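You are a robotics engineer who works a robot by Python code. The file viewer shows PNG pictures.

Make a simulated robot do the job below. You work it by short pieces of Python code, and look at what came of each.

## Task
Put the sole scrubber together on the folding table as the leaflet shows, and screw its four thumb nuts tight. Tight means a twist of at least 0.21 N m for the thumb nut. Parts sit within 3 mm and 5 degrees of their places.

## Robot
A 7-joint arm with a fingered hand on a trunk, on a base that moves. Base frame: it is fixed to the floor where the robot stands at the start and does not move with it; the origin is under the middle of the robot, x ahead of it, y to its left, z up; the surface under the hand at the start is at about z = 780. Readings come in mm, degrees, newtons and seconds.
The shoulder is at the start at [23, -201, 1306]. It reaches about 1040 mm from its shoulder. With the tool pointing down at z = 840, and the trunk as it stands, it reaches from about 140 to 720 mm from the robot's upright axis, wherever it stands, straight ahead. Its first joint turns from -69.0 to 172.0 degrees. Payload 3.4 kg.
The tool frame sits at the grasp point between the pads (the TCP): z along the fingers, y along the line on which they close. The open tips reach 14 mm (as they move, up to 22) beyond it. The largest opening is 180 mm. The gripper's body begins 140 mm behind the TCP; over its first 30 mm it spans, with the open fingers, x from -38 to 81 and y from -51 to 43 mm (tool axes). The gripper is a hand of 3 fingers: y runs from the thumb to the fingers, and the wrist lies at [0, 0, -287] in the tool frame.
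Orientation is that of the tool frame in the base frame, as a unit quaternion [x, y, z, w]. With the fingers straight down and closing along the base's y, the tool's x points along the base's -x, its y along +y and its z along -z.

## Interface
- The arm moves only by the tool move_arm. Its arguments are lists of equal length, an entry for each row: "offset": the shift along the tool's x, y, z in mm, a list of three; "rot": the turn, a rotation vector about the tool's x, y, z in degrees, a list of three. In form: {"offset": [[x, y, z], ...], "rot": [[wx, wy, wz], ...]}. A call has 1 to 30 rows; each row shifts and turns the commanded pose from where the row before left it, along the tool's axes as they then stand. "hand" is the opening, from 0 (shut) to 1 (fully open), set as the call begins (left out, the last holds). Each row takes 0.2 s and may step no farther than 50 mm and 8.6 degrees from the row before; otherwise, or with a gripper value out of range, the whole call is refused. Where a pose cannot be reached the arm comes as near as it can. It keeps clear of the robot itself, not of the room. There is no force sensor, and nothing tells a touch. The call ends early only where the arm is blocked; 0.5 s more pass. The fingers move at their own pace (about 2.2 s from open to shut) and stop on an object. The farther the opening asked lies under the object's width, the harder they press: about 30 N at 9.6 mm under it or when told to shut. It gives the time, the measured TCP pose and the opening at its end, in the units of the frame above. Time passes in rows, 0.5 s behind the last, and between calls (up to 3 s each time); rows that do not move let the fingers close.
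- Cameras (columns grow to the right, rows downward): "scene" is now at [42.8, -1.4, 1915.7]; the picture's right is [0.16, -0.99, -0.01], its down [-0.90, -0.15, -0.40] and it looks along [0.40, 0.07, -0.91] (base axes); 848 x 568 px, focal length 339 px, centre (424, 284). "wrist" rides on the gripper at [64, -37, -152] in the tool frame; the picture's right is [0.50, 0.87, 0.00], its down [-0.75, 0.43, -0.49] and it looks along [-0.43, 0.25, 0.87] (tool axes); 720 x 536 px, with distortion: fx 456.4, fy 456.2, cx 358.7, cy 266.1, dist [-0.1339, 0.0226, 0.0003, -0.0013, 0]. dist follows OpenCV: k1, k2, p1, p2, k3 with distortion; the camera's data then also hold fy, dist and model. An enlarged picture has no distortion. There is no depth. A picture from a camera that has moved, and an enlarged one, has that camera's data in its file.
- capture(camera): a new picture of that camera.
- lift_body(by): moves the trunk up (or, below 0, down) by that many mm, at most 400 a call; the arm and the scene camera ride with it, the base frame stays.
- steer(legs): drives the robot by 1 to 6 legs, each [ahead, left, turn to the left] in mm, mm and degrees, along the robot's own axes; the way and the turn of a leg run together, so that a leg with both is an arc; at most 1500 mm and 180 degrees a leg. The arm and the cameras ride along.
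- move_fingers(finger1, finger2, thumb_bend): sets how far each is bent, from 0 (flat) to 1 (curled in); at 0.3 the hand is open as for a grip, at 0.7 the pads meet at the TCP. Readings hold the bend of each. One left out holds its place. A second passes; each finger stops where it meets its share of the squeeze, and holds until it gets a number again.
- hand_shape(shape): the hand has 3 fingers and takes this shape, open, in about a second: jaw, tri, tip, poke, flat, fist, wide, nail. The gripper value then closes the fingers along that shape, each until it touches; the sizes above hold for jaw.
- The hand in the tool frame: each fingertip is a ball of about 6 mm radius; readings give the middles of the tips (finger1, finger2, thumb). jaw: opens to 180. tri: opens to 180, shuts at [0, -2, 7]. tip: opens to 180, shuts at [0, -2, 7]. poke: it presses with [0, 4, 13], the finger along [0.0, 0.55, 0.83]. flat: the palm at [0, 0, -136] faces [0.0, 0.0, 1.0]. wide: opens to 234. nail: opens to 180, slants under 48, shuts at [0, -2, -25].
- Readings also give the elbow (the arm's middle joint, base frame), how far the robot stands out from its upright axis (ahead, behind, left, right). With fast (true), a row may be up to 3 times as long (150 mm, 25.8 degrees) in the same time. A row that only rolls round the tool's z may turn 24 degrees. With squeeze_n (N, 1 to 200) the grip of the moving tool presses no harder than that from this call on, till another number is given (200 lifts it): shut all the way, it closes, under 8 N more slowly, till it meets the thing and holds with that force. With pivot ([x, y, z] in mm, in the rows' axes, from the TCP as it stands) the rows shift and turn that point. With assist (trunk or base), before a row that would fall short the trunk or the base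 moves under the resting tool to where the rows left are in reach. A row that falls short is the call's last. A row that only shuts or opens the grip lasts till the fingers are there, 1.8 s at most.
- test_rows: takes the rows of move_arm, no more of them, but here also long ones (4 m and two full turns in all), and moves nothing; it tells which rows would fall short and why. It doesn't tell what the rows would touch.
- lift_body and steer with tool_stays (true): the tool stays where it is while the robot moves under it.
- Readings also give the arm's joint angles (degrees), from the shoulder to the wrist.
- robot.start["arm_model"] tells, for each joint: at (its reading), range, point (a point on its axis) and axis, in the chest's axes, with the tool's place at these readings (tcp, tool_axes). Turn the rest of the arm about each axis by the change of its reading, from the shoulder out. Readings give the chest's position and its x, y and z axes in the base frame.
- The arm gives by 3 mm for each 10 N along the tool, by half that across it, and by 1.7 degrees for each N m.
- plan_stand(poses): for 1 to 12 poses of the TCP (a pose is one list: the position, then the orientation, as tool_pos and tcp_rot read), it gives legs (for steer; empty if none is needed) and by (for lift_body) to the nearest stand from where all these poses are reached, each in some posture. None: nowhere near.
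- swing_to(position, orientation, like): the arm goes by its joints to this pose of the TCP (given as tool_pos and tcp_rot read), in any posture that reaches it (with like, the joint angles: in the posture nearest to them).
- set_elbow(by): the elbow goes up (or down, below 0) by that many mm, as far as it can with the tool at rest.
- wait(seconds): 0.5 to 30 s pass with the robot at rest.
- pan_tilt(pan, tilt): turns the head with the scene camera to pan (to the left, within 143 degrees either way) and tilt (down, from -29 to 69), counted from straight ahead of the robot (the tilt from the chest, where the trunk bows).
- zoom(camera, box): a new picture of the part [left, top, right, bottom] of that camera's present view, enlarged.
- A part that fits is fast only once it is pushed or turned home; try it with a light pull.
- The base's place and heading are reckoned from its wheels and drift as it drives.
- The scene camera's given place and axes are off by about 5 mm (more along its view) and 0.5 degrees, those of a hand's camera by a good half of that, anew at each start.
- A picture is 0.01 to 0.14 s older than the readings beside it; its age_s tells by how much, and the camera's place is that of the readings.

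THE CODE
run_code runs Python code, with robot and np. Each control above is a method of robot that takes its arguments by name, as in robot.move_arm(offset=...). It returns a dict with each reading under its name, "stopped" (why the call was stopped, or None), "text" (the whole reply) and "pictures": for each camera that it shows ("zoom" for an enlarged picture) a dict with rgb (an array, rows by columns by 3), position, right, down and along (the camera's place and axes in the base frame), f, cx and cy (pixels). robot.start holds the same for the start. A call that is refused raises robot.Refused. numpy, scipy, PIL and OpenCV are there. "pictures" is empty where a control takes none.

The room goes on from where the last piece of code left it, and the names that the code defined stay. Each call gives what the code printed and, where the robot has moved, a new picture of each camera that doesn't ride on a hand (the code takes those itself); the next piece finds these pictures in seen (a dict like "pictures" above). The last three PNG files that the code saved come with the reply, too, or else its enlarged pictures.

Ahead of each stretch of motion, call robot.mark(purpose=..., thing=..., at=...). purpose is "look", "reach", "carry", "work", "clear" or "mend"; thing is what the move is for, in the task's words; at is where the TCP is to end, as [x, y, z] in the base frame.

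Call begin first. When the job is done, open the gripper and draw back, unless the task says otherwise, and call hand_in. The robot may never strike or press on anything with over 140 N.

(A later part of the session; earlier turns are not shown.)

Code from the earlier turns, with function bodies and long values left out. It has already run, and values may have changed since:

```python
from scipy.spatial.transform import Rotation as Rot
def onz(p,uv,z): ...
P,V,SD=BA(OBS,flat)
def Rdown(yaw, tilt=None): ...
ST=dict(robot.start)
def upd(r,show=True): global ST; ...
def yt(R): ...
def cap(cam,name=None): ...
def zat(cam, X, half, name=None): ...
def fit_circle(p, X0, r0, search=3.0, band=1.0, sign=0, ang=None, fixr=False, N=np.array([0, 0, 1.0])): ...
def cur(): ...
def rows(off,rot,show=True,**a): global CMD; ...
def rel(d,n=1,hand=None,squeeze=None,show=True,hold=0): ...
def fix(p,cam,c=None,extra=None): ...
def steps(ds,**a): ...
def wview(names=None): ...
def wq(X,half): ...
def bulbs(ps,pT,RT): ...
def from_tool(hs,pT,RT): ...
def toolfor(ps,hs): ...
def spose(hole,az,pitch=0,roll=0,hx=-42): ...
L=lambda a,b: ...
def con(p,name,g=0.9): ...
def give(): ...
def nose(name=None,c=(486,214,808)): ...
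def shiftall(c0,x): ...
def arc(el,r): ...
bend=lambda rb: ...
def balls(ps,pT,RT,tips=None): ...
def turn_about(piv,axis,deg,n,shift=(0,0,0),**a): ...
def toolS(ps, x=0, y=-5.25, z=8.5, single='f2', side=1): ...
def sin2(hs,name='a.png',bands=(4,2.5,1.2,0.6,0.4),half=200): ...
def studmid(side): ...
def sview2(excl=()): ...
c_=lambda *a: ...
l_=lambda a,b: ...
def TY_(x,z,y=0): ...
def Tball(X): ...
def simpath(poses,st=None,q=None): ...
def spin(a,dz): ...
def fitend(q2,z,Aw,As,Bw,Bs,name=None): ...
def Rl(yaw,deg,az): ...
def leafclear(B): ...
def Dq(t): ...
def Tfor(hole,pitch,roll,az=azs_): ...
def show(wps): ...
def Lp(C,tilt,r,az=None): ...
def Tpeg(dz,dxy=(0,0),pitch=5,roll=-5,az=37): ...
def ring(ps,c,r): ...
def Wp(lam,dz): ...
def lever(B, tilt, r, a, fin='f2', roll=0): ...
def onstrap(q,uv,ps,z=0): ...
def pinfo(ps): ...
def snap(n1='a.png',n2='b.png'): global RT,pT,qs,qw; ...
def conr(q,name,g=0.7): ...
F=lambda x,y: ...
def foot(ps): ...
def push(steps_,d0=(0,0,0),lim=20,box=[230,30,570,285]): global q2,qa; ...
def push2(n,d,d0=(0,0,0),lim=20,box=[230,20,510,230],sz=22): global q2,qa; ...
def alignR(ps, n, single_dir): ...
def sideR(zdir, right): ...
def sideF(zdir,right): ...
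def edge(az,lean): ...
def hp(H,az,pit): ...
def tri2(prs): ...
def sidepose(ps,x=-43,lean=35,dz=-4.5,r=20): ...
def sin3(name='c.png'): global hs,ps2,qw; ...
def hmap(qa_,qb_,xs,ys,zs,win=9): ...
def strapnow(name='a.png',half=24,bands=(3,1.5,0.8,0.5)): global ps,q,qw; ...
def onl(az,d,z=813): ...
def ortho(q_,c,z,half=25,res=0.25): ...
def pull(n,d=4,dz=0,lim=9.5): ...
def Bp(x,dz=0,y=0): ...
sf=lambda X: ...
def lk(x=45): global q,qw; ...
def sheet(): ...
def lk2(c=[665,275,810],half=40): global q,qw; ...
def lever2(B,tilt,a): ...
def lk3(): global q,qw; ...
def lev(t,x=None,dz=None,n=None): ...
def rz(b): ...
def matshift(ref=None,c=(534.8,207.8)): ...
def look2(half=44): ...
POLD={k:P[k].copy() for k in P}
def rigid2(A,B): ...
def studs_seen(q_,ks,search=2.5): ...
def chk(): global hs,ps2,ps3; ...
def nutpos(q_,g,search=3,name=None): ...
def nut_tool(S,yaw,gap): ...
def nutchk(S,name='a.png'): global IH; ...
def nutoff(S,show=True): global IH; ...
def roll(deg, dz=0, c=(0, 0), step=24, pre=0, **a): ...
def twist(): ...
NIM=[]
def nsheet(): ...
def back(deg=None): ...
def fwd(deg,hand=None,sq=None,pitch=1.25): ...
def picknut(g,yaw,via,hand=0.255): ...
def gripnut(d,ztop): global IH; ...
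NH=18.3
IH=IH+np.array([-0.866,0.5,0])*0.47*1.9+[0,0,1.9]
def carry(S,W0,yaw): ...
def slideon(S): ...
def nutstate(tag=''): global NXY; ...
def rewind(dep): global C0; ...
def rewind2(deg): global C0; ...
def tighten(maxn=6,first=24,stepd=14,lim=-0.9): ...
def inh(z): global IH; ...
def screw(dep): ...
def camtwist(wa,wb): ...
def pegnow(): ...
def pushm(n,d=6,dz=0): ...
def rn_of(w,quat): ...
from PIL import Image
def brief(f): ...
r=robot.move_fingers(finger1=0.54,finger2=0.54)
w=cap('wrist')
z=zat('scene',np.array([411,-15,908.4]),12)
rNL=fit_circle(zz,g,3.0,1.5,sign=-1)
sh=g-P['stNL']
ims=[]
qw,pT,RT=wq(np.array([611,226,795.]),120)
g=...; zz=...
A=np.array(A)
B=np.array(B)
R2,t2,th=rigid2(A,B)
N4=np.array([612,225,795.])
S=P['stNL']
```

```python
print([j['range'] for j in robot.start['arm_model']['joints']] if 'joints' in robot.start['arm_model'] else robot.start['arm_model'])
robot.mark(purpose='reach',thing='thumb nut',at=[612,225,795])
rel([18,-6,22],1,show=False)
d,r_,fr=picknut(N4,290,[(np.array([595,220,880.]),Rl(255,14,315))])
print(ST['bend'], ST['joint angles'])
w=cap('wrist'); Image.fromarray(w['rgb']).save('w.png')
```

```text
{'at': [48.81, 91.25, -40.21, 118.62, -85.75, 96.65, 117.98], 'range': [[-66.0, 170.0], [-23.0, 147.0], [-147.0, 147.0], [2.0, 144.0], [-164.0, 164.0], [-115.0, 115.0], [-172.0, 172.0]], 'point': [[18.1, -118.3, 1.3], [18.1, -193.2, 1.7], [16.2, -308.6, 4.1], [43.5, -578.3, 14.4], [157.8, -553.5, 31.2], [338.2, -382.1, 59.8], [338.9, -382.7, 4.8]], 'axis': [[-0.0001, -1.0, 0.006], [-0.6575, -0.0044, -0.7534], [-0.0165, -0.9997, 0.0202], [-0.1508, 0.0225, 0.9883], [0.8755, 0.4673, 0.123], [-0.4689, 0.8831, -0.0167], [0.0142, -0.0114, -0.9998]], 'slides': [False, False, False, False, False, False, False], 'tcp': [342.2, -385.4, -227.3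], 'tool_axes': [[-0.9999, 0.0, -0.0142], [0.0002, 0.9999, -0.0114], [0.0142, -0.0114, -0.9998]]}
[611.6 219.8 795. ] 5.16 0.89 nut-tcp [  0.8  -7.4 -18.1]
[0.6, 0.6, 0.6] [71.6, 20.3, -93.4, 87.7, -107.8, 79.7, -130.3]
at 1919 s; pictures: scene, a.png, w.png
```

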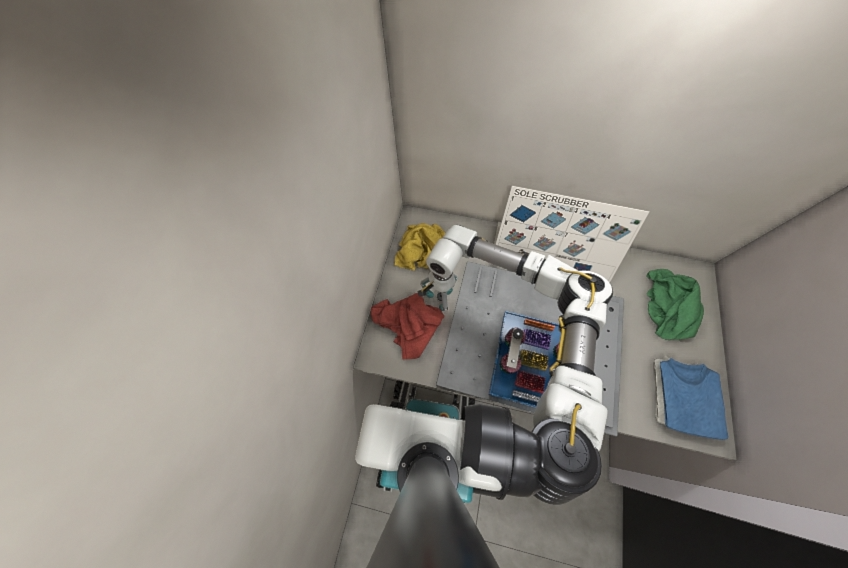

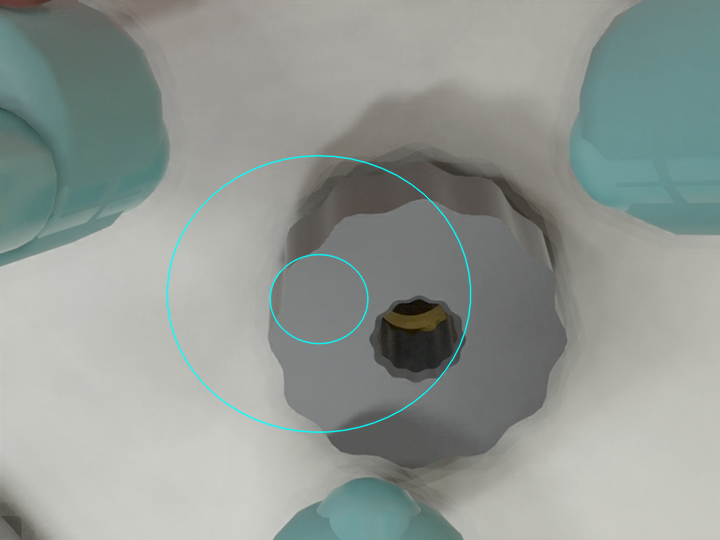

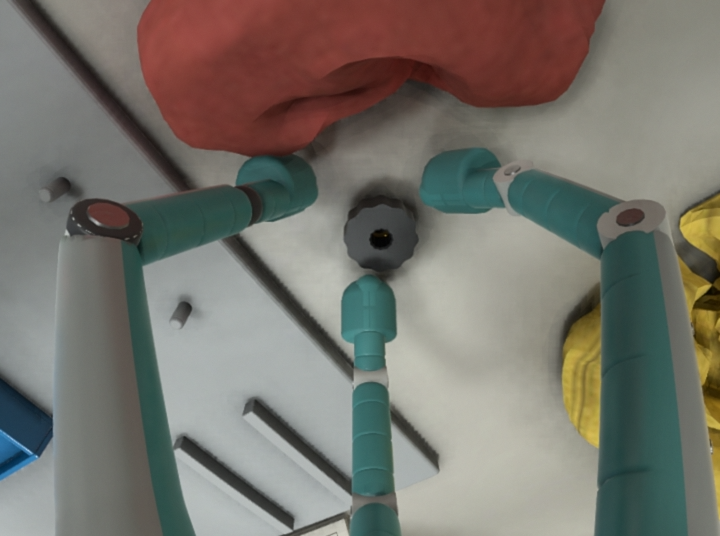

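```python
qw,pT,RT=wq(N4,90)
g=onz(qw,(417,340),795); print(g)
c,r_,fr=nutpos(qw,g,2.5,'a.png'); d=c-pT; print(c,r_,fr,d)
```

```text
[622.03 224.73 795.  ]
[621.98 224.82 795.  ] 4.997289365529712 1.0 [ 11.2   -2.41 -18.11]
at 1919 s; pictures: a.png
```

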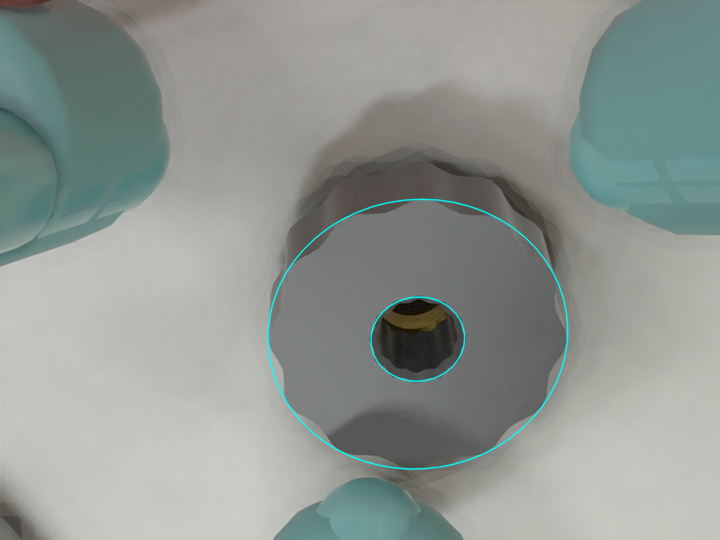

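```python
robot.mark(purpose='reach',thing='thumb nut',at=[622,224.8,795.8])
gripnut(d,795)
inh(0.2); print(IH)
S=P['stNL']
H=nut_tool(S,305,3)
W0=[(CMD[0]+[0,0,70],Rdown(290)),(np.array([560,160,950.]),Rdown(294)),(np.array([470,50,960.]),Rdown(298))]
print(H[0])
```

```text
[-0.9   2.11  0.81] [-1.    2.01  0.71] [0.64, 0.65, 0.63]
5.05 1.0 in hand [0.56 0.93 1.07]
5.02 1.0 in hand [0.91 0.71 0.19]
[0.91 0.71 0.19]
[411.77 -18.9  929.89]
at 1922 s; pictures: scene, b.png
```

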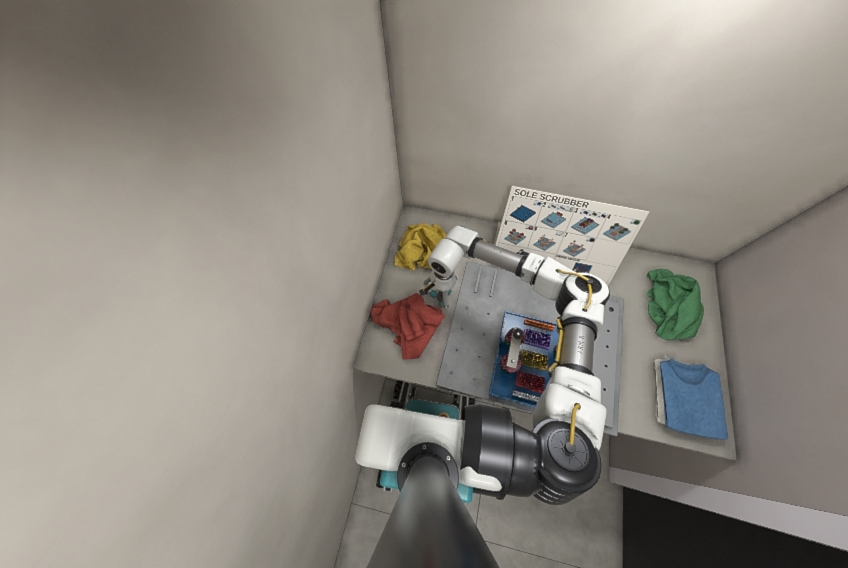

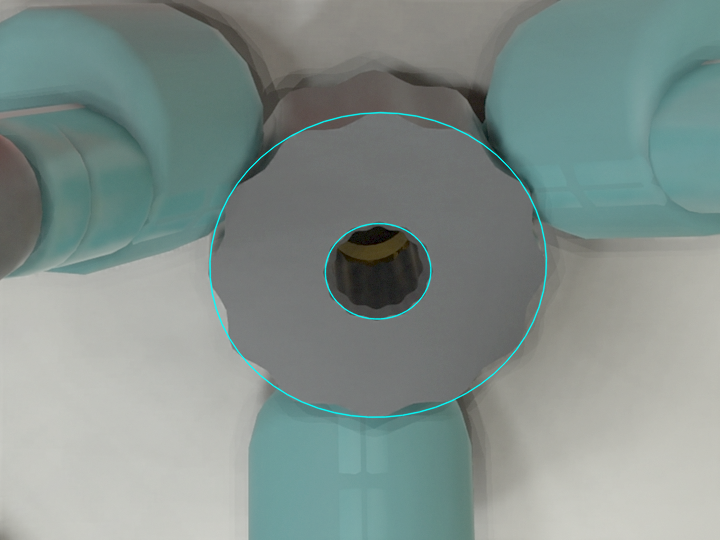

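```python
carry(S,W0,305)
o=nutoff(S); print(o)
w=cap('wrist'); Image.fromarray(w['rgb']).save('w.png')
```

```text
[76.3, 70.0, -90.6, 140.6, -104.3, 85.2, -143.4]
w102 ['h2'] [-0.01 -0.65  0.13 -0.07 -0.01 -0.04] maxres 0.0
IH [0.68 0.74 0.19] 5.04 1.0 raw [-0.59  0.14 21.6 ] reg [-1.23  0.47 21.16] give [-0.5  0.8  0.1]
[-1.23  0.47 21.16]
at 1925 s; pictures: scene, w.png
```

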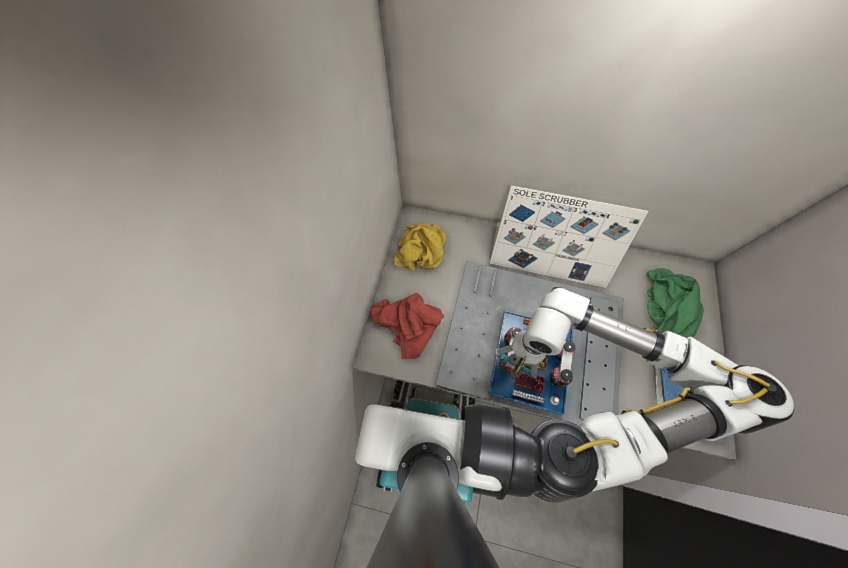

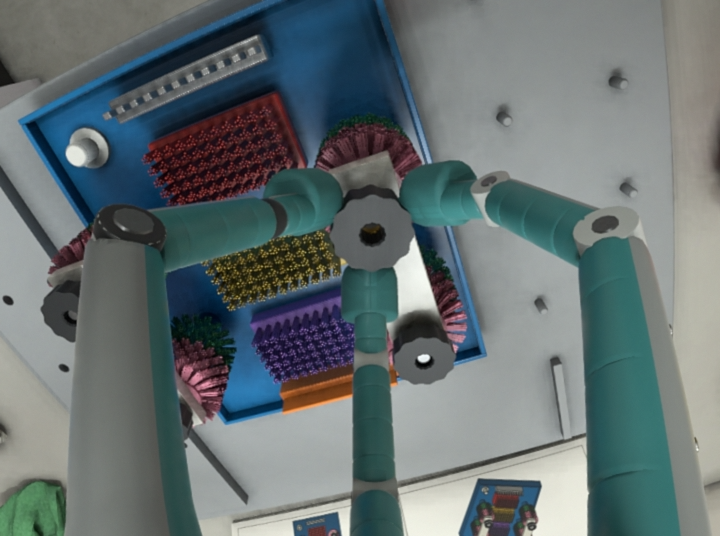

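```python
qw,pT,RT=wq(P['stFL'],60)
rr=fit_circle(qw,P['stFL'],3.0,2.5,sign=-1); print(rr, rr[0]-P['stFL'])
con(qw,'a.png',0.7)
zz=fix(zat('scene',S+[0,0,20],14),'scene'); Image.fromarray(zz['rgb']).save('z.png')
```

```text
(array([495.2 , -26.35, 908.43]), np.float64(2.9345262928729428), 0.04648528607467303, 0.7638888888888888) [-0.3  -0.21  0.  ]
at 1925 s; pictures: a.png, z.png
```

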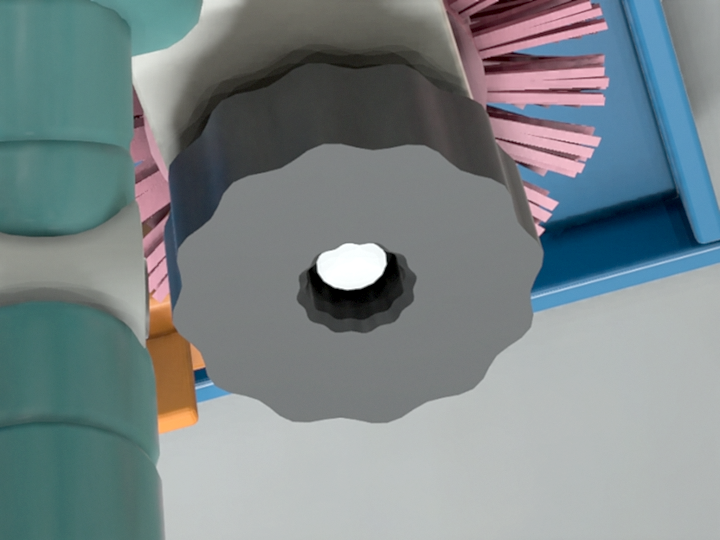

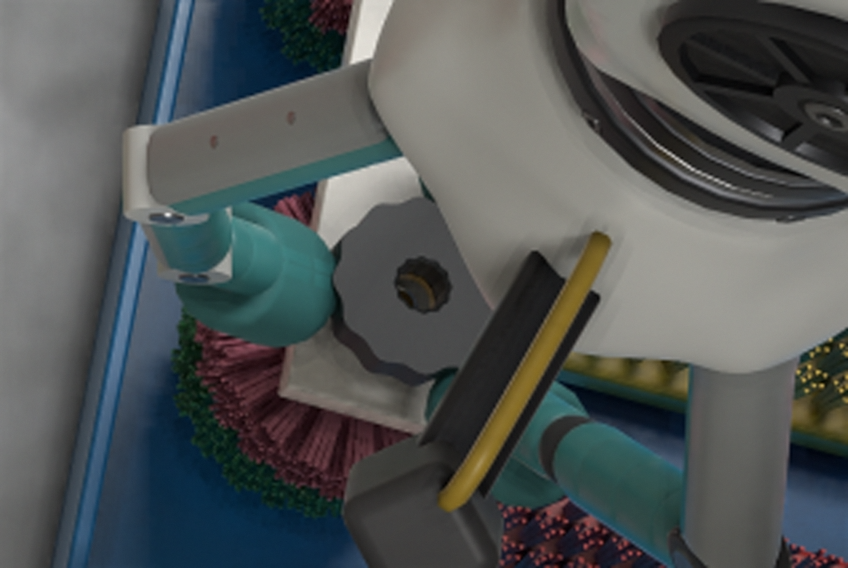

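```python
cs,rs,fs=nutpos(zz,S+[0,0,21.3],2.5); print('scene',cs-S,rs,fs)
off=np.mean([[-0.3,0.35],(cs-S)[:2],[-0.9,0.4]],axis=0) if fs>0.7 and np.hypot(*(cs-S)[:2])<2 else np.array([-0.5,0.35])
print(off)
robot.mark(purpose='carry',thing='thumb nut',at=[float(v) for v in S+[0,0,9]])
steps([[-off[0],-off[1],-(21.3-NH-1.0)],[0,0,-2.5],[0,0,-2.5]],show=False)
o=nutoff(S); print(o)
qw,pT,RT=wq(S+[0,0,12],90); con(qw,'a.png',0.6)
```

```text
scene [-0.39  0.49 21.3 ] 5.005818852853555 1.0
[-0.53  0.41]
w103 ['h2'] [ 0.05  0.17 -0.01  0.02 -0.    0.01] maxres 0.0
IH [0.89 0.44 0.19] 5.03 1.0 raw [ 0.35  1.94 15.1 ] reg [ 0.56  1.91 15.19] give [1.1 2.8 0.7]
[ 0.56  1.91 15.19]
at 1926 s; pictures: scene, a.png
```

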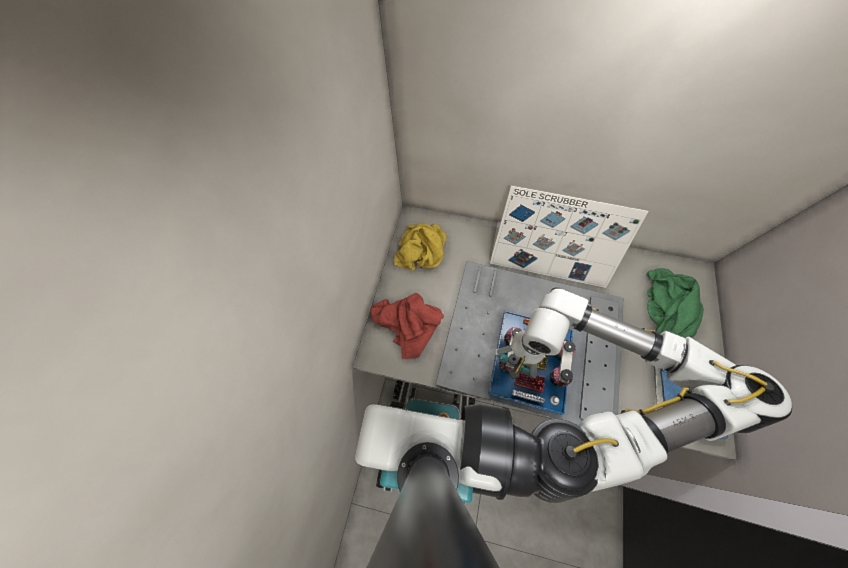

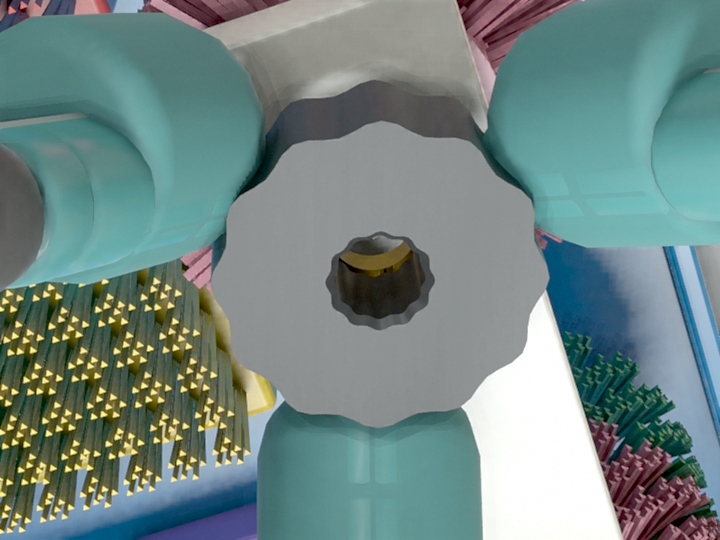

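```python
zz=fix(zat('scene',S+[0,0,14],8),'scene')
cs,rs,fs=nutpos(zz,S+[0.4,1.9,15.2],2.5); print('scene',cs-S,rs,fs)
con(zz,'z.png',0.6)
print(ST['joint angles'],ST['tcp_rot'],ST['bend'],yt(Rot.from_quat(ST['tcp_rot'])))
brief(nutstate); brief(screw); brief(fwd); brief(rewind); brief(roll)
```

```text
scene [ 0.59  0.76 15.2 ] 4.996140662938453 1.0
[75.6, 69.8, -91.0, 140.0, -105.2, 84.7, -143.6] [0.462, 0.887, -0.001, 0.0] [0.64, 0.65, 0.63] (-55.03, [-0.1, 0.05, 0.0])
nutstate : np array|self ST 'tool_pos' () Rot from_quat|self ST 'tcp_rot' () >RT, pT robot zoom|self 'wrist' l0 (295, 172, 435, 276) ('camera', 'box') () 'pictures' 'zoom' >zw fix zw 'wrist' () >q_ np array|self zw 'position' () RT apply|self PN () - >pT float np clip|self cur () 0 2 908.4 nutstate dep + - -3 3 () () >zt, pT RT apply|self -0.5 -0.5 zt l3 () + >g fit_circle q_ g 4.95 3.6 0.8 ('band',) () >c >r_ >e, fr np linspace|self 0 2 np pi * 144 False ('endpoint',) () >a, RT apply|self np stack|self np cos|self a () np sin|self a () 0 a * l3 1 () () >U q_ 'rgb' astype|self np float32 () q_ '_f' sum U c q_ r_ t4 <code object <genexpr> at 0x7f73b48183f0, file "code745", line 9> (-0.15, 0, 0.15) () () >I np degrees|self np angle|self np sum|self I, I mean|self () - np exp|self 12j a * () * () () () 12 / >ph RT apply|self l0 (0.866, -0.5, 0) () >u c np array|self q_ 'position' () - >v np hypot v None 2 () abs v 2 () / >tn np arange|self -4.4 4.4 0.05 () >ss samp q_ c ss None None s2 None t2 u * + () sum|self 1 () >pr, pr 4 None pr None -4 - >G ss 2 -2 G argmax|self () >e_ e_ 2.95 + tn / >dep RT inv|self () apply|self c pT - () None 2 >NXY float np clip|self dep 3.9 9.5 () () nutstate >dep print tag 'q7' ST 'joint angles' 6 'twist' round twist () 2 () 'give' give () round|self 1 () 'cmd z' cur () 0 2 round|self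 1 () 'ih' NXY round|self 1 () 'r' round r_ 2 () round fr 2 () 'lobes' round ph 1 () 'depth' round dep 2 () 'az' ST 'fingertips' t l0 >t round float np degrees|self np arctan2|self t 1 t 0 () () () 0 () >t () NIM append|self np clip|self 255 zw 'rgb' None None 2 s3 None None 2 s3 t2 255.0 / 0.6 ** * 0 255 () astype|self np uint8 () () ph dep t2 >t
screw : range 6 () >k dep 4.6 bool(<) dep rewind dep () fwd 330 0.08 15 2.0 ('pitch',) () nutstate 'stroke' () >ph, dep twist () -0.8 bool(<) dep dep
fwd : m0 >a hand hand, a 'hand' sq sq, a 'squeeze_n' roll deg, pitch deg * 360 / C0 t3 'pre' hand 2 0 m1 a ()
rewind : cur () >p, R ST 'joint angles' 6 165 + >deg int np ceil|self deg 24 / () () >n, p R apply|self NXY 0 NXY 1 0 l3 () + >X 908.4 dep + 2.2 + X 2 l0 (0, 0, 0) l1 >off l0 (0, 0, 0) l1 >rot np array|self l0 (0, -0.6, 0) () >Cn range 1 n 1 + () >i i, n / >s cur () 1 Rot from_euler|self 'z' deg s * True ('degrees',) () * >R2 np array|self NXY 0 NXY 1 0 l3 () 1 s - * Cn, s * + >cc, X R2 apply|self cc () - >p2 cur () 0 2 1 s - * X 2 s * + p2 2 off append|self R inv|self () apply|self p2, p - () () rot append|self 0 0 deg n / l3 () p2, R2 >R, p rows off, rot False 0.26 True ('hand', 'fast') () Cn None 2 >C0
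roll : int np ceil|self abs deg () step / () () >n, deg n / >w np array|self c 0 c 1 0.0 l3 () >c3, c3 Rot from_euler|self 'z' w True ('degrees',) () apply|self c3 () - 0 0 dz, n / l3 + >o np abs|self o () max|self () 1e-06 bool(>) True a 'fast' rows l0 (0, 0, 0) l1 pre * o l1 n * + l0 (0, 0, 0) l1 pre * 0 0 w l3 l1 n * + False t3 m0 a ()
at 1926 s; pictures: z.png
```

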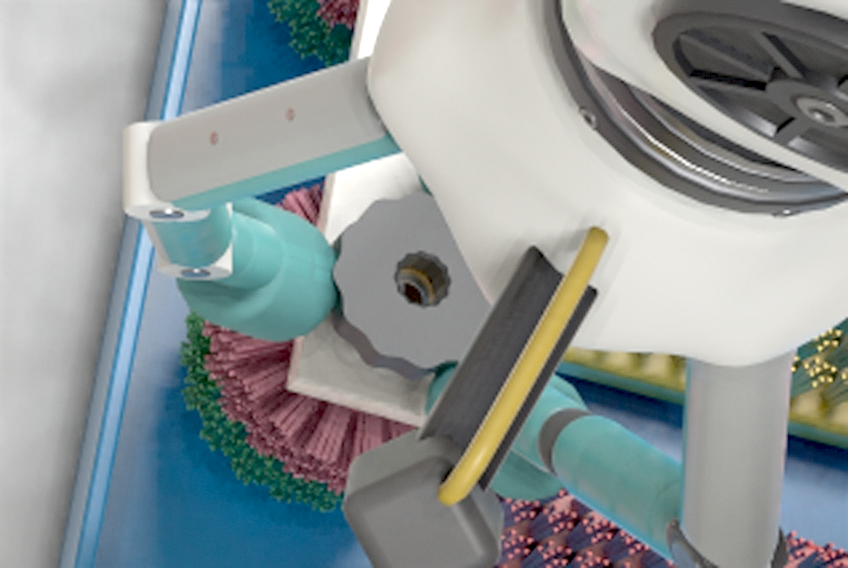

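```python
robot.mark(purpose='work',thing='thumb nut (screw it tight)',at=[float(v) for v in S+[0,0,4]])
steps([[-0.4,-0.8,-2.5],[0,0,-2.7]],show=False); print(give())
C0=IH[:2].copy(); q7=ST['joint angles'][6]
NIM.clear()
fwd(165-q7,pitch=2.0)
nutstate.dep=9; ph,dep=nutstate()
nsheet()
```

```text
[-0.8   2.71  0.41]
 q7 162.4 twist -0.15 give [ 2.   2.7 -0.5] cmd z 916.0 ih [ 1.3 -0.1] r 4.93 0.92 lobes -14.4 depth 13.25 az [33.0, 153.0, -92.0]
at 1930 s; pictures: scene, w.png
```

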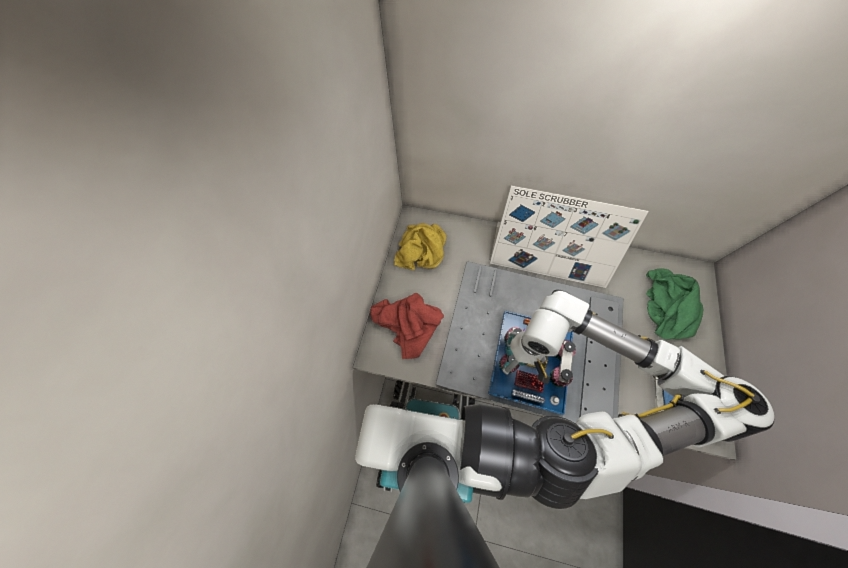

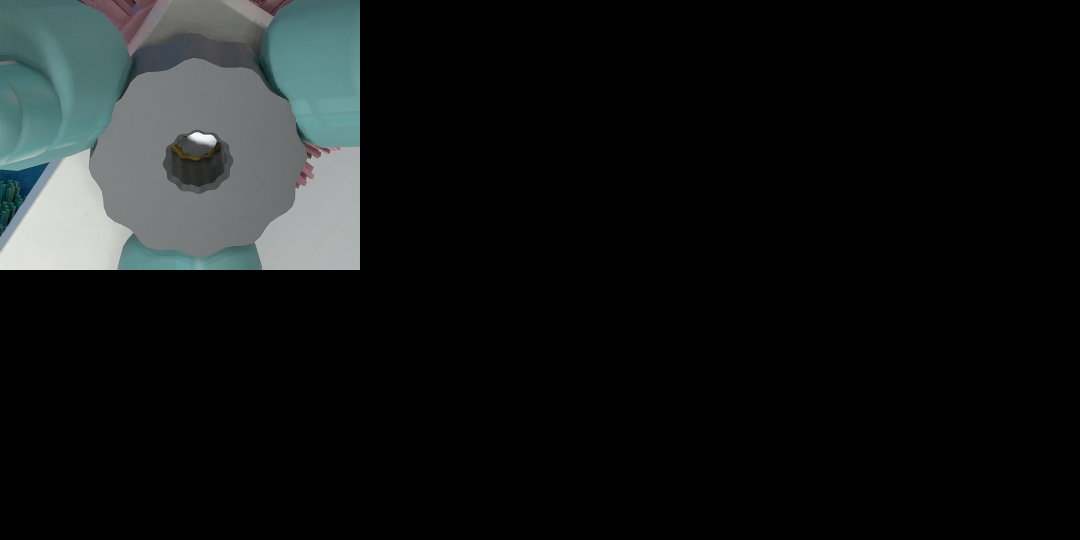

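```python
zw=robot.zoom(camera='wrist',box=[345,212,395,250])['pictures']['zoom']
con(zw,'a.png',0.6)
inh(0.2)
zz=fix(zat('scene',S+[0,0,8],8),'scene'); con(zz,'z.png',0.6)
print(ST['tool_pos'],cur()[0])
```

```text
4.97 0.9 in hand [1.09 0.38 0.2 ]
[414.6, -16.9, 915.5] [412.61 -19.63 915.98]
at 1930 s; pictures: a.png, b.png, z.png
```

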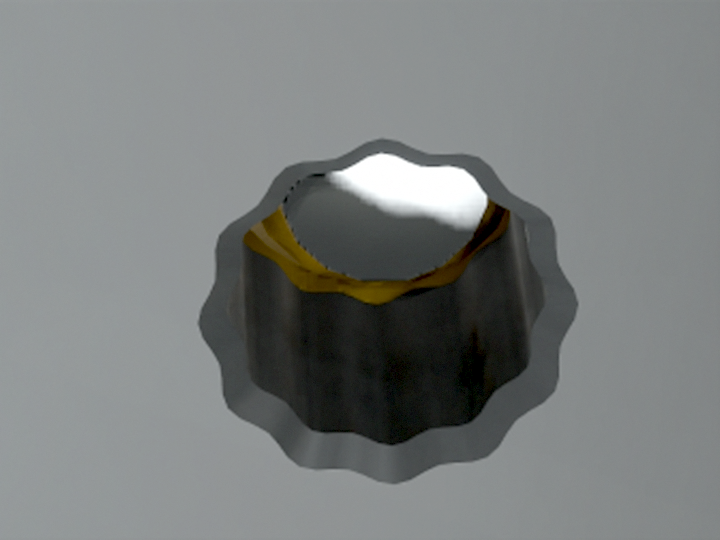

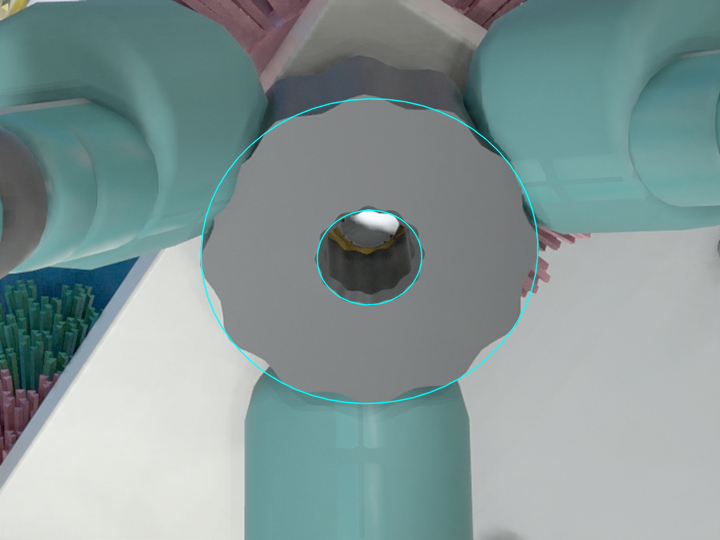

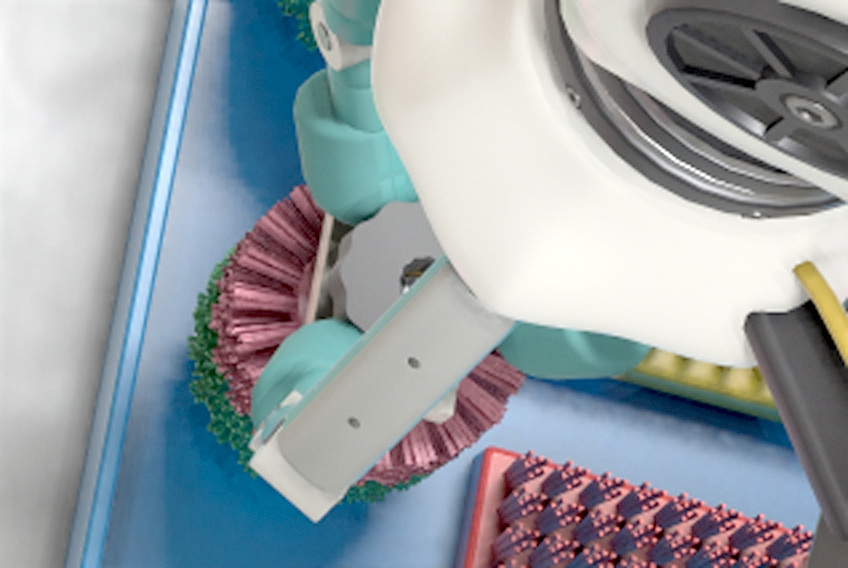

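```python
nutstate.dep=8.05
rewind(8.05)
fwd(330,0.08,15,pitch=2.0)
nutstate.dep=6.7
ph,dep=nutstate('stroke')
zw=robot.zoom(camera='wrist',box=[345,212,395,250])['pictures']['zoom']
con(zw,'a.png',0.6)
```

```text
stroke q7 166.1 twist -0.11 give [-0.5  1.2  2.1] cmd z 916.8 ih [-0.5 -1.1] r 4.88 0.94 lobes -1.3 depth 9.72 az [33.0, 149.0, -89.0]
at 1939 s; pictures: scene, a.png
```

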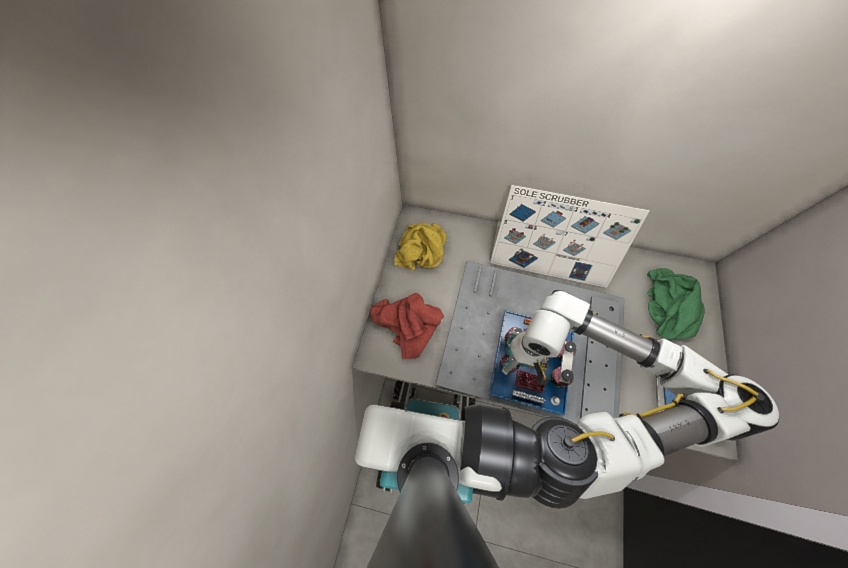

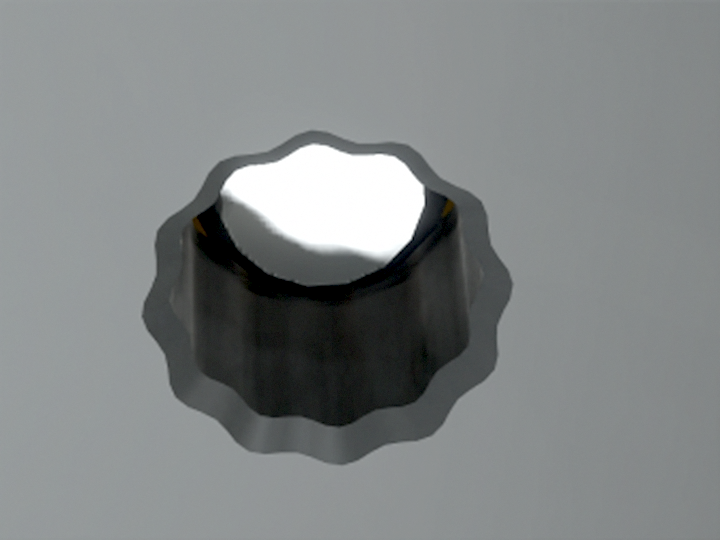

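```python
for d0,d1 in ((6.75,5.45),(5.45,4.2)):
    nutstate.dep=d0
    rewind(d0)
    fwd(330,0.08,15,pitch=2.0)
    nutstate.dep=d1
    ph,dep=nutstate('stroke')
    if twist()<-0.8: break
zw=robot.zoom(camera='wrist',box=[345,212,395,250])['pictures']['zoom']
con(zw,'a.png',0.6)
```

```text
stroke q7 164.3 twist -0.27 give [-0.1  1.2  1.2] cmd z 915.5 ih [-0.   0.4] r 4.88 0.92 lobes -5.0 depth 7.77 az [32.0, 152.0, -91.0]
stroke q7 164.9 twist -0.17 give [1.1 1.6 0.1] cmd z 914.2 ih [-0.4 -0.2] r 4.9 0.9 lobes -1.9 depth 5.3 az [28.0, 149.0, -91.0]
at 1957 s; pictures: scene, a.png
```

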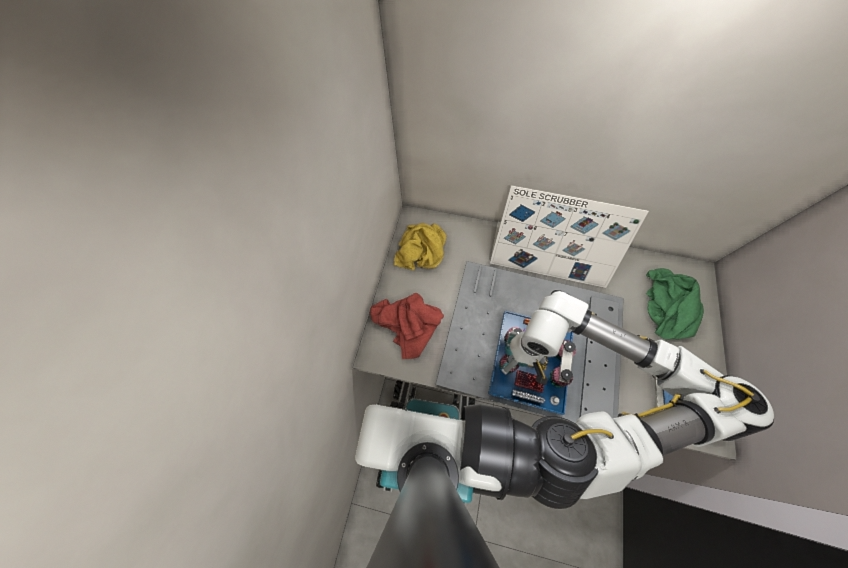

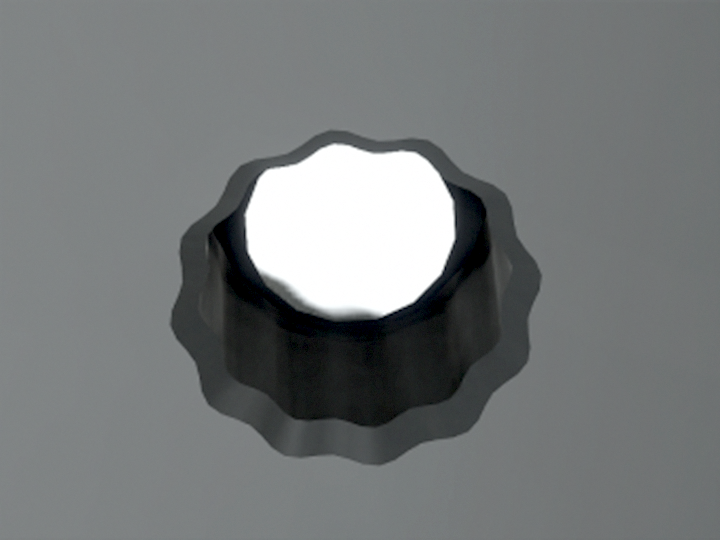

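```python
nutstate.dep=4.4
rewind(4.4)
fwd(165,0.08,15,pitch=0.7)
nutstate.dep=4.1; nutstate('165')
for k in range(6):
    if twist()<-0.8: break
    roll(24,0,C0); nutstate.dep=4.0; nutstate(str(189+24*k))
zw=robot.zoom(camera='wrist',box=[345,212,395,250])['pictures']['zoom']
con(zw,'a.png',0.6); brief(camtwist); brief(twist)
```

```text
165 q7 1.0 twist -0.38 give [-0.7  1.4 -0.2] cmd z 914.7 ih [-0.5 -1.2] r 4.82 0.86 lobes -10.3 depth 4.79 az [36.0, 148.0, -90.0]
189 q7 25.6 twist 0.03 give [-1.   1.4 -0.1] cmd z 914.7 ih [ 0.6 -1.2] r 4.84 0.89 lobes 12.2 depth 4.67 az [32.0, 148.0, -90.0]
213 q7 49.5 twist -0.03 give [0.1 1.5 0.3] cmd z 914.7 ih [ 0.5 -1.2] r 4.8 0.88 lobes 10.2 depth 4.67 az [32.0, 149.0, -90.0]
237 q7 73.3 twist 0.08 give [0.7 2.6 0.8] cmd z 914.7 ih [ 1.  -0.7] r 4.77 0.83 lobes 8.1 depth 4.75 az [32.0, 149.0, -90.0]
261 q7 97.5 twist -0.18 give [-0.7  3.4  1.6] cmd z 914.7 ih [ 1.2 -1.3] r 4.74 0.85 lobes 6.3 depth 4.61 az [31.0, 149.0, -90.0]
285 q7 121.1 twist -0.05 give [-0.6  3.4  1.6] cmd z 914.7 ih [ 0.9 -1.7] r 4.78 0.83 lobes 8.4 depth 4.49 az [31.0, 149.0, -90.0]
309 q7 145.0 twist -0.17 give [-0.7  2.6  0.5] cmd z 914.7 ih [ 0.9 -2.2] r 4.81 0.89 lobes 8.1 depth 4.39 az [31.0, 152.0, -90.0]
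camtwist : fix wa 'wrist' () >qa_ cv2 cvtColor|self wa 'rgb' cv2 COLOR_RGB2GRAY () >ga cv2 cvtColor|self wb 'rgb' cv2 COLOR_RGB2GRAY () >gb wa 'rgb' astype|self int () >f np full|self ga shape 255 np uint8 () >m 0 m 200 None s2 60 200 s2 t2 0 m 200 None s2 530 680 s2 t2 0 m 150 290 s2 80 650 s2 t2 0 m 250 None s2 325 410 s2 t2 cv2 goodFeaturesToTrack|self ga 500 0.01 7 m ('mask',) () >pa cv2 calcOpticalFlowPyrLK|self ga, gb pa None (15, 15) ('winSize',) () >pb >st, er st ravel|self () 1 == >ok pa ok 0 t2 pb ok 0 t2 >pa >pb np array|self pa u l0 >u onz qa_ u 815 () >u () >X np isfinite|self X () all|self 1 () np linalg norm|self X qa_ 'position' - 1 ('axis',) () 700 < & >good X good pa good pb good >X >pa >pb toolof wa () >pT >RT proj qa_ X () >u0 X pT pa pb qa_ u0 t6 <code object <lambda> at 0x7f73b4a8c3b0, file "code753", line 8> >res least_squares res np zeros|self 6 () 'cauchy' 0.2 ('loss', 'f_scale') () >so float RT inv|self () apply|self so x None 3 () 2 () len X () float np median|self abs so fun () () () t3 >u
twist : float np degrees|self cur () 1 inv|self () Rot from_quat|self ST 'tcp_rot' () * as_rotvec|self () () 2 ()
at 1970 s; pictures: scene, a.png
```

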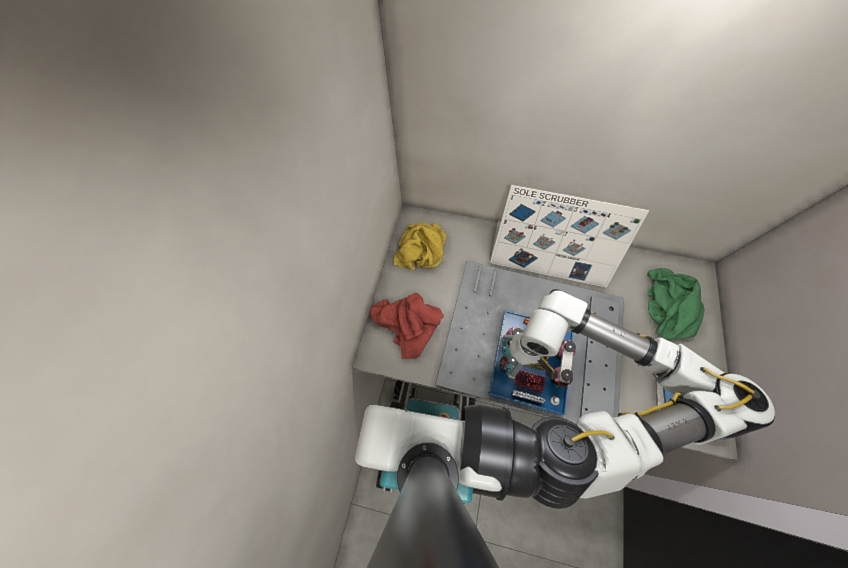

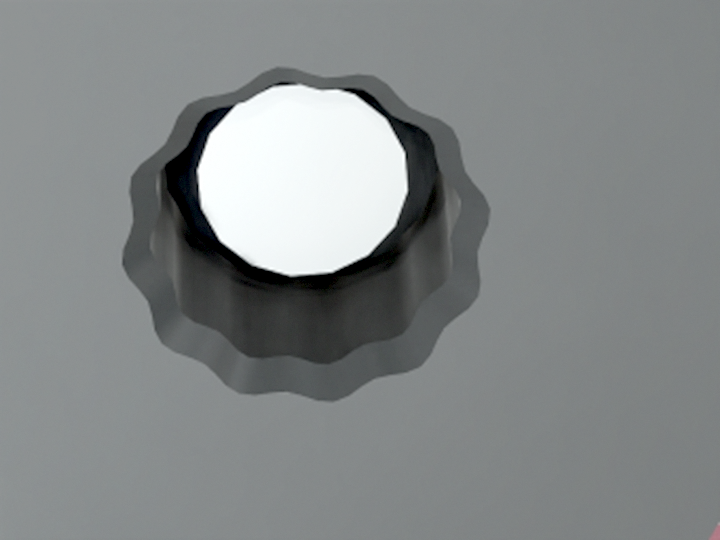

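```python
nutstate.dep=3.9
rewind(3.7)
fwd(48,0.08,15,pitch=0.7)
nutstate.dep=3.9; nutstate('48')
for k in range(9):
    if twist()<-0.8: break
    roll(24,0,C0); nutstate.dep=3.9; nutstate(str(72+24*k))
zw=robot.zoom(camera='wrist',box=[345,212,395,250])['pictures']['zoom']
con(zw,'a.png',0.6)
wa=cap('wrist'); Image.fromarray(wa['rgb']).save('w.png')
```

```text
48 q7 -115.8 twist 0.11 give [-1.5  0.7  0.1] cmd z 914.2 ih [2.4 0.2] r 4.78 0.85 lobes 11.7 depth 4.07 az [30.0, 145.0, -89.0]
72 q7 -91.7 twist 0.15 give [-1.7  2.   1.8] cmd z 914.2 ih [1.9 0.4] r 4.75 0.88 lobes 12.2 depth 4.17 az [30.0, 149.0, -89.0]
96 q7 -68.4 twist -0.39 give [-2.1  2.7  1.8] cmd z 914.2 ih [2.  0.3] r 4.72 0.86 lobes 11.9 depth 4.18 az [30.0, 149.0, -89.0]
120 q7 -44.4 twist 0.04 give [-2.2  3.9  2.5] cmd z 914.2 ih [ 2.6 -0.2] r 4.7 0.89 lobes 10.2 depth 4.16 az [27.0, 148.0, -89.0]
144 q7 -20.6 twist -0.38 give [-0.6  3.9  2.9] cmd z 914.2 ih [ 2.7 -0.2] r 4.71 0.89 lobes 9.3 depth 4.16 az [27.0, 148.0, -89.0]
168 q7 3.0 twist -0.51 give [-1.3  5.8  2.1] cmd z 914.2 ih [ 2.3 -0.4] r 4.71 0.89 lobes 6.9 depth 4.18 az [27.0, 148.0, -89.0]
192 q7 26.4 twist -0.44 give [-0.6  6.1  2.1] cmd z 914.2 ih [2.8 0.4] r 4.71 0.83 lobes 6.4 depth 4.13 az [27.0, 148.0, -89.0]
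216 q7 50.4 twist -0.54 give [1.7 5.4 1. ] cmd z 914.2 ih [2.7 0.5] r 4.68 0.82 lobes 5.4 depth 4.09 az [27.0, 148.0, -89.0]
240 q7 74.3 twist -1.03 give [1.7 4.6 1.1] cmd z 914.2 ih [2.4 0.6] r 4.66 0.82 lobes 2.3 depth 4.05 az [27.0, 145.0, -89.0]
at 1983 s; pictures: scene, a.png, w.png
```

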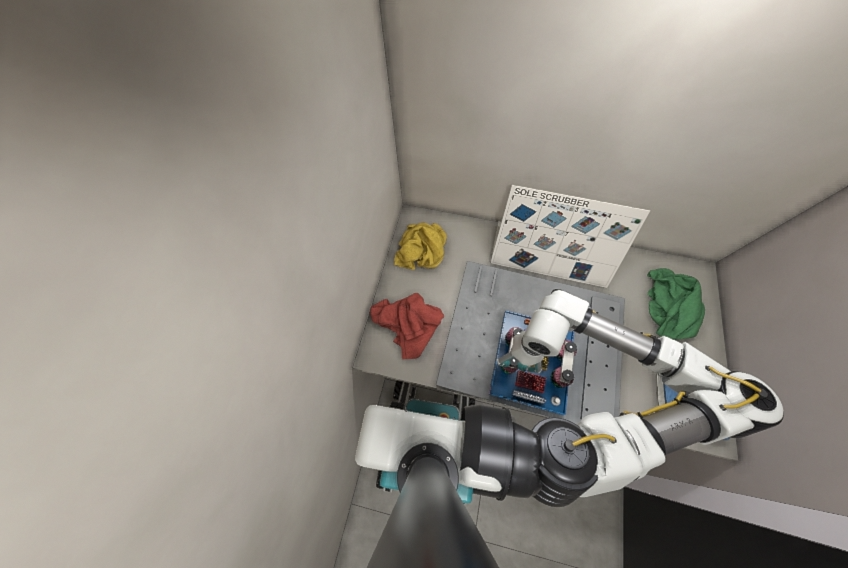

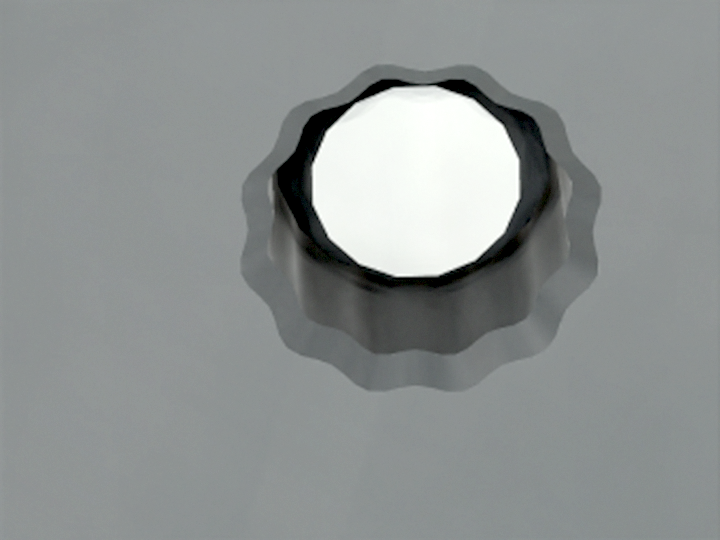

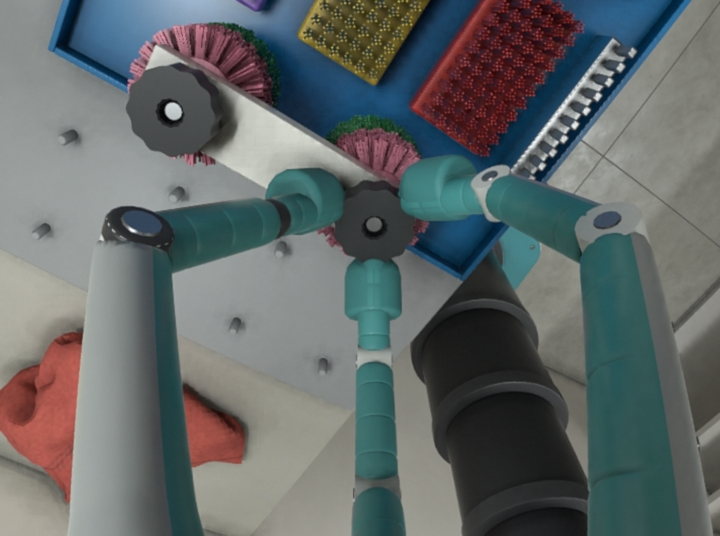

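```python
roll(12,0,C0); nutstate.dep=3.9; nutstate('252')
wa=cap('wrist')
zw=robot.zoom(camera='wrist',box=[295,172,435,276])['pictures']['zoom']
con(zw,'a.png',0.6); print(ST['bend'],ST['chest position'] if 'chest position' in ST else '')
```

```text
252 q7 86.2 twist -0.99 give [3.  5.8 1.8] cmd z 914.2 ih [2.6 0.7] r 4.65 0.81 lobes 0.3 depth 4.04 az [27.0, 148.0, -92.0]
[0.64, 0.65, 0.65] [154.7, 189.1, 1294.3]
at 1984 s; pictures: scene, a.png
```

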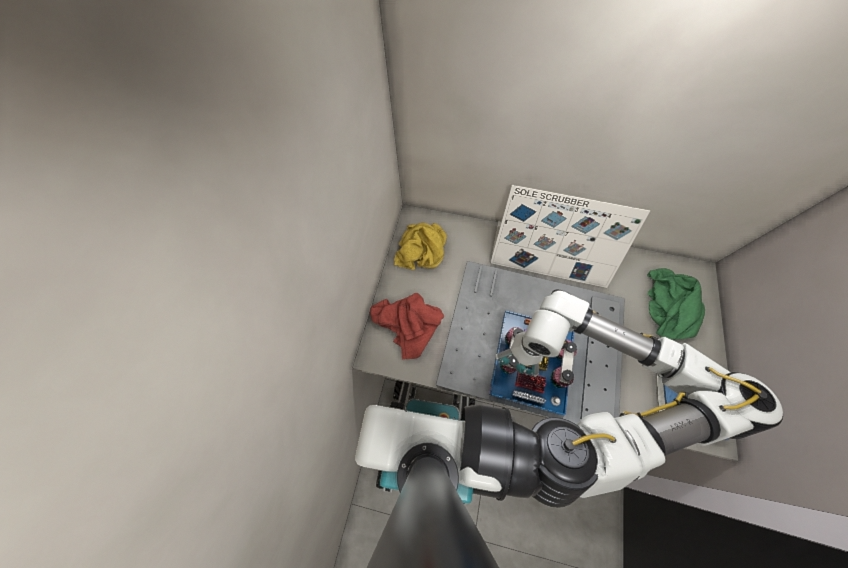

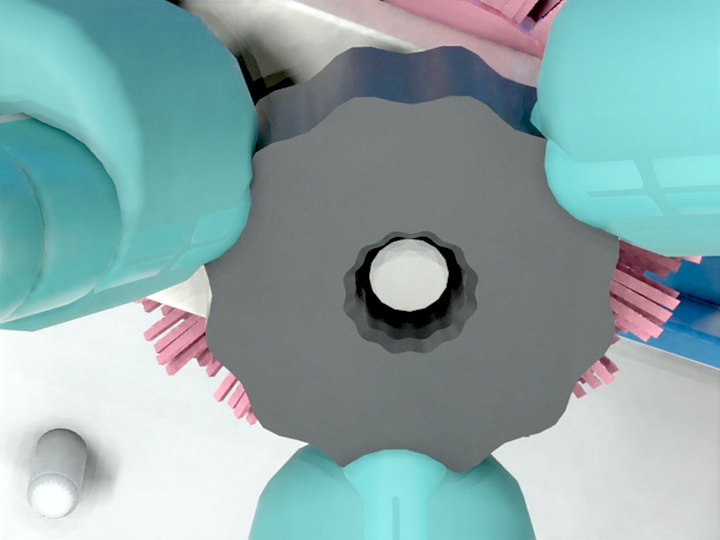

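```python
robot.mark(purpose='clear',thing='thumb nut',at=[float(v) for v in cur()[0]])
t_a=twist(); g_a=give()
rel([0,0,0],2,hand=0.26,show=False)
wb=cap('wrist')
print('twist',t_a,twist(),'give',g_a,give())
print(camtwist(wa,wb))
nutstate.dep=3.9; nutstate('free')
zw=robot.zoom(camera='wrist',box=[295,172,435,276])['pictures']['zoom']
con(zw,'a.png',0.6); Image.fromarray(wb['rgb']).save('w.png')
```

```text
twist -0.991794193718513 -0.07477257254326913 give [2.95 5.81 1.79] [1.25 2.51 2.79]
(1.1021455366936723, 425, 0.3397707769737366)
free q7 87.0 twist -0.07 give [1.3 2.5 2.8] cmd z 914.2 ih [-0.2 -0.5] r 4.62 0.86 lobes -1.3 depth 3.89 az [29.0, 150.0, -90.0]
at 1986 s; pictures: scene, a.png, w.png
```

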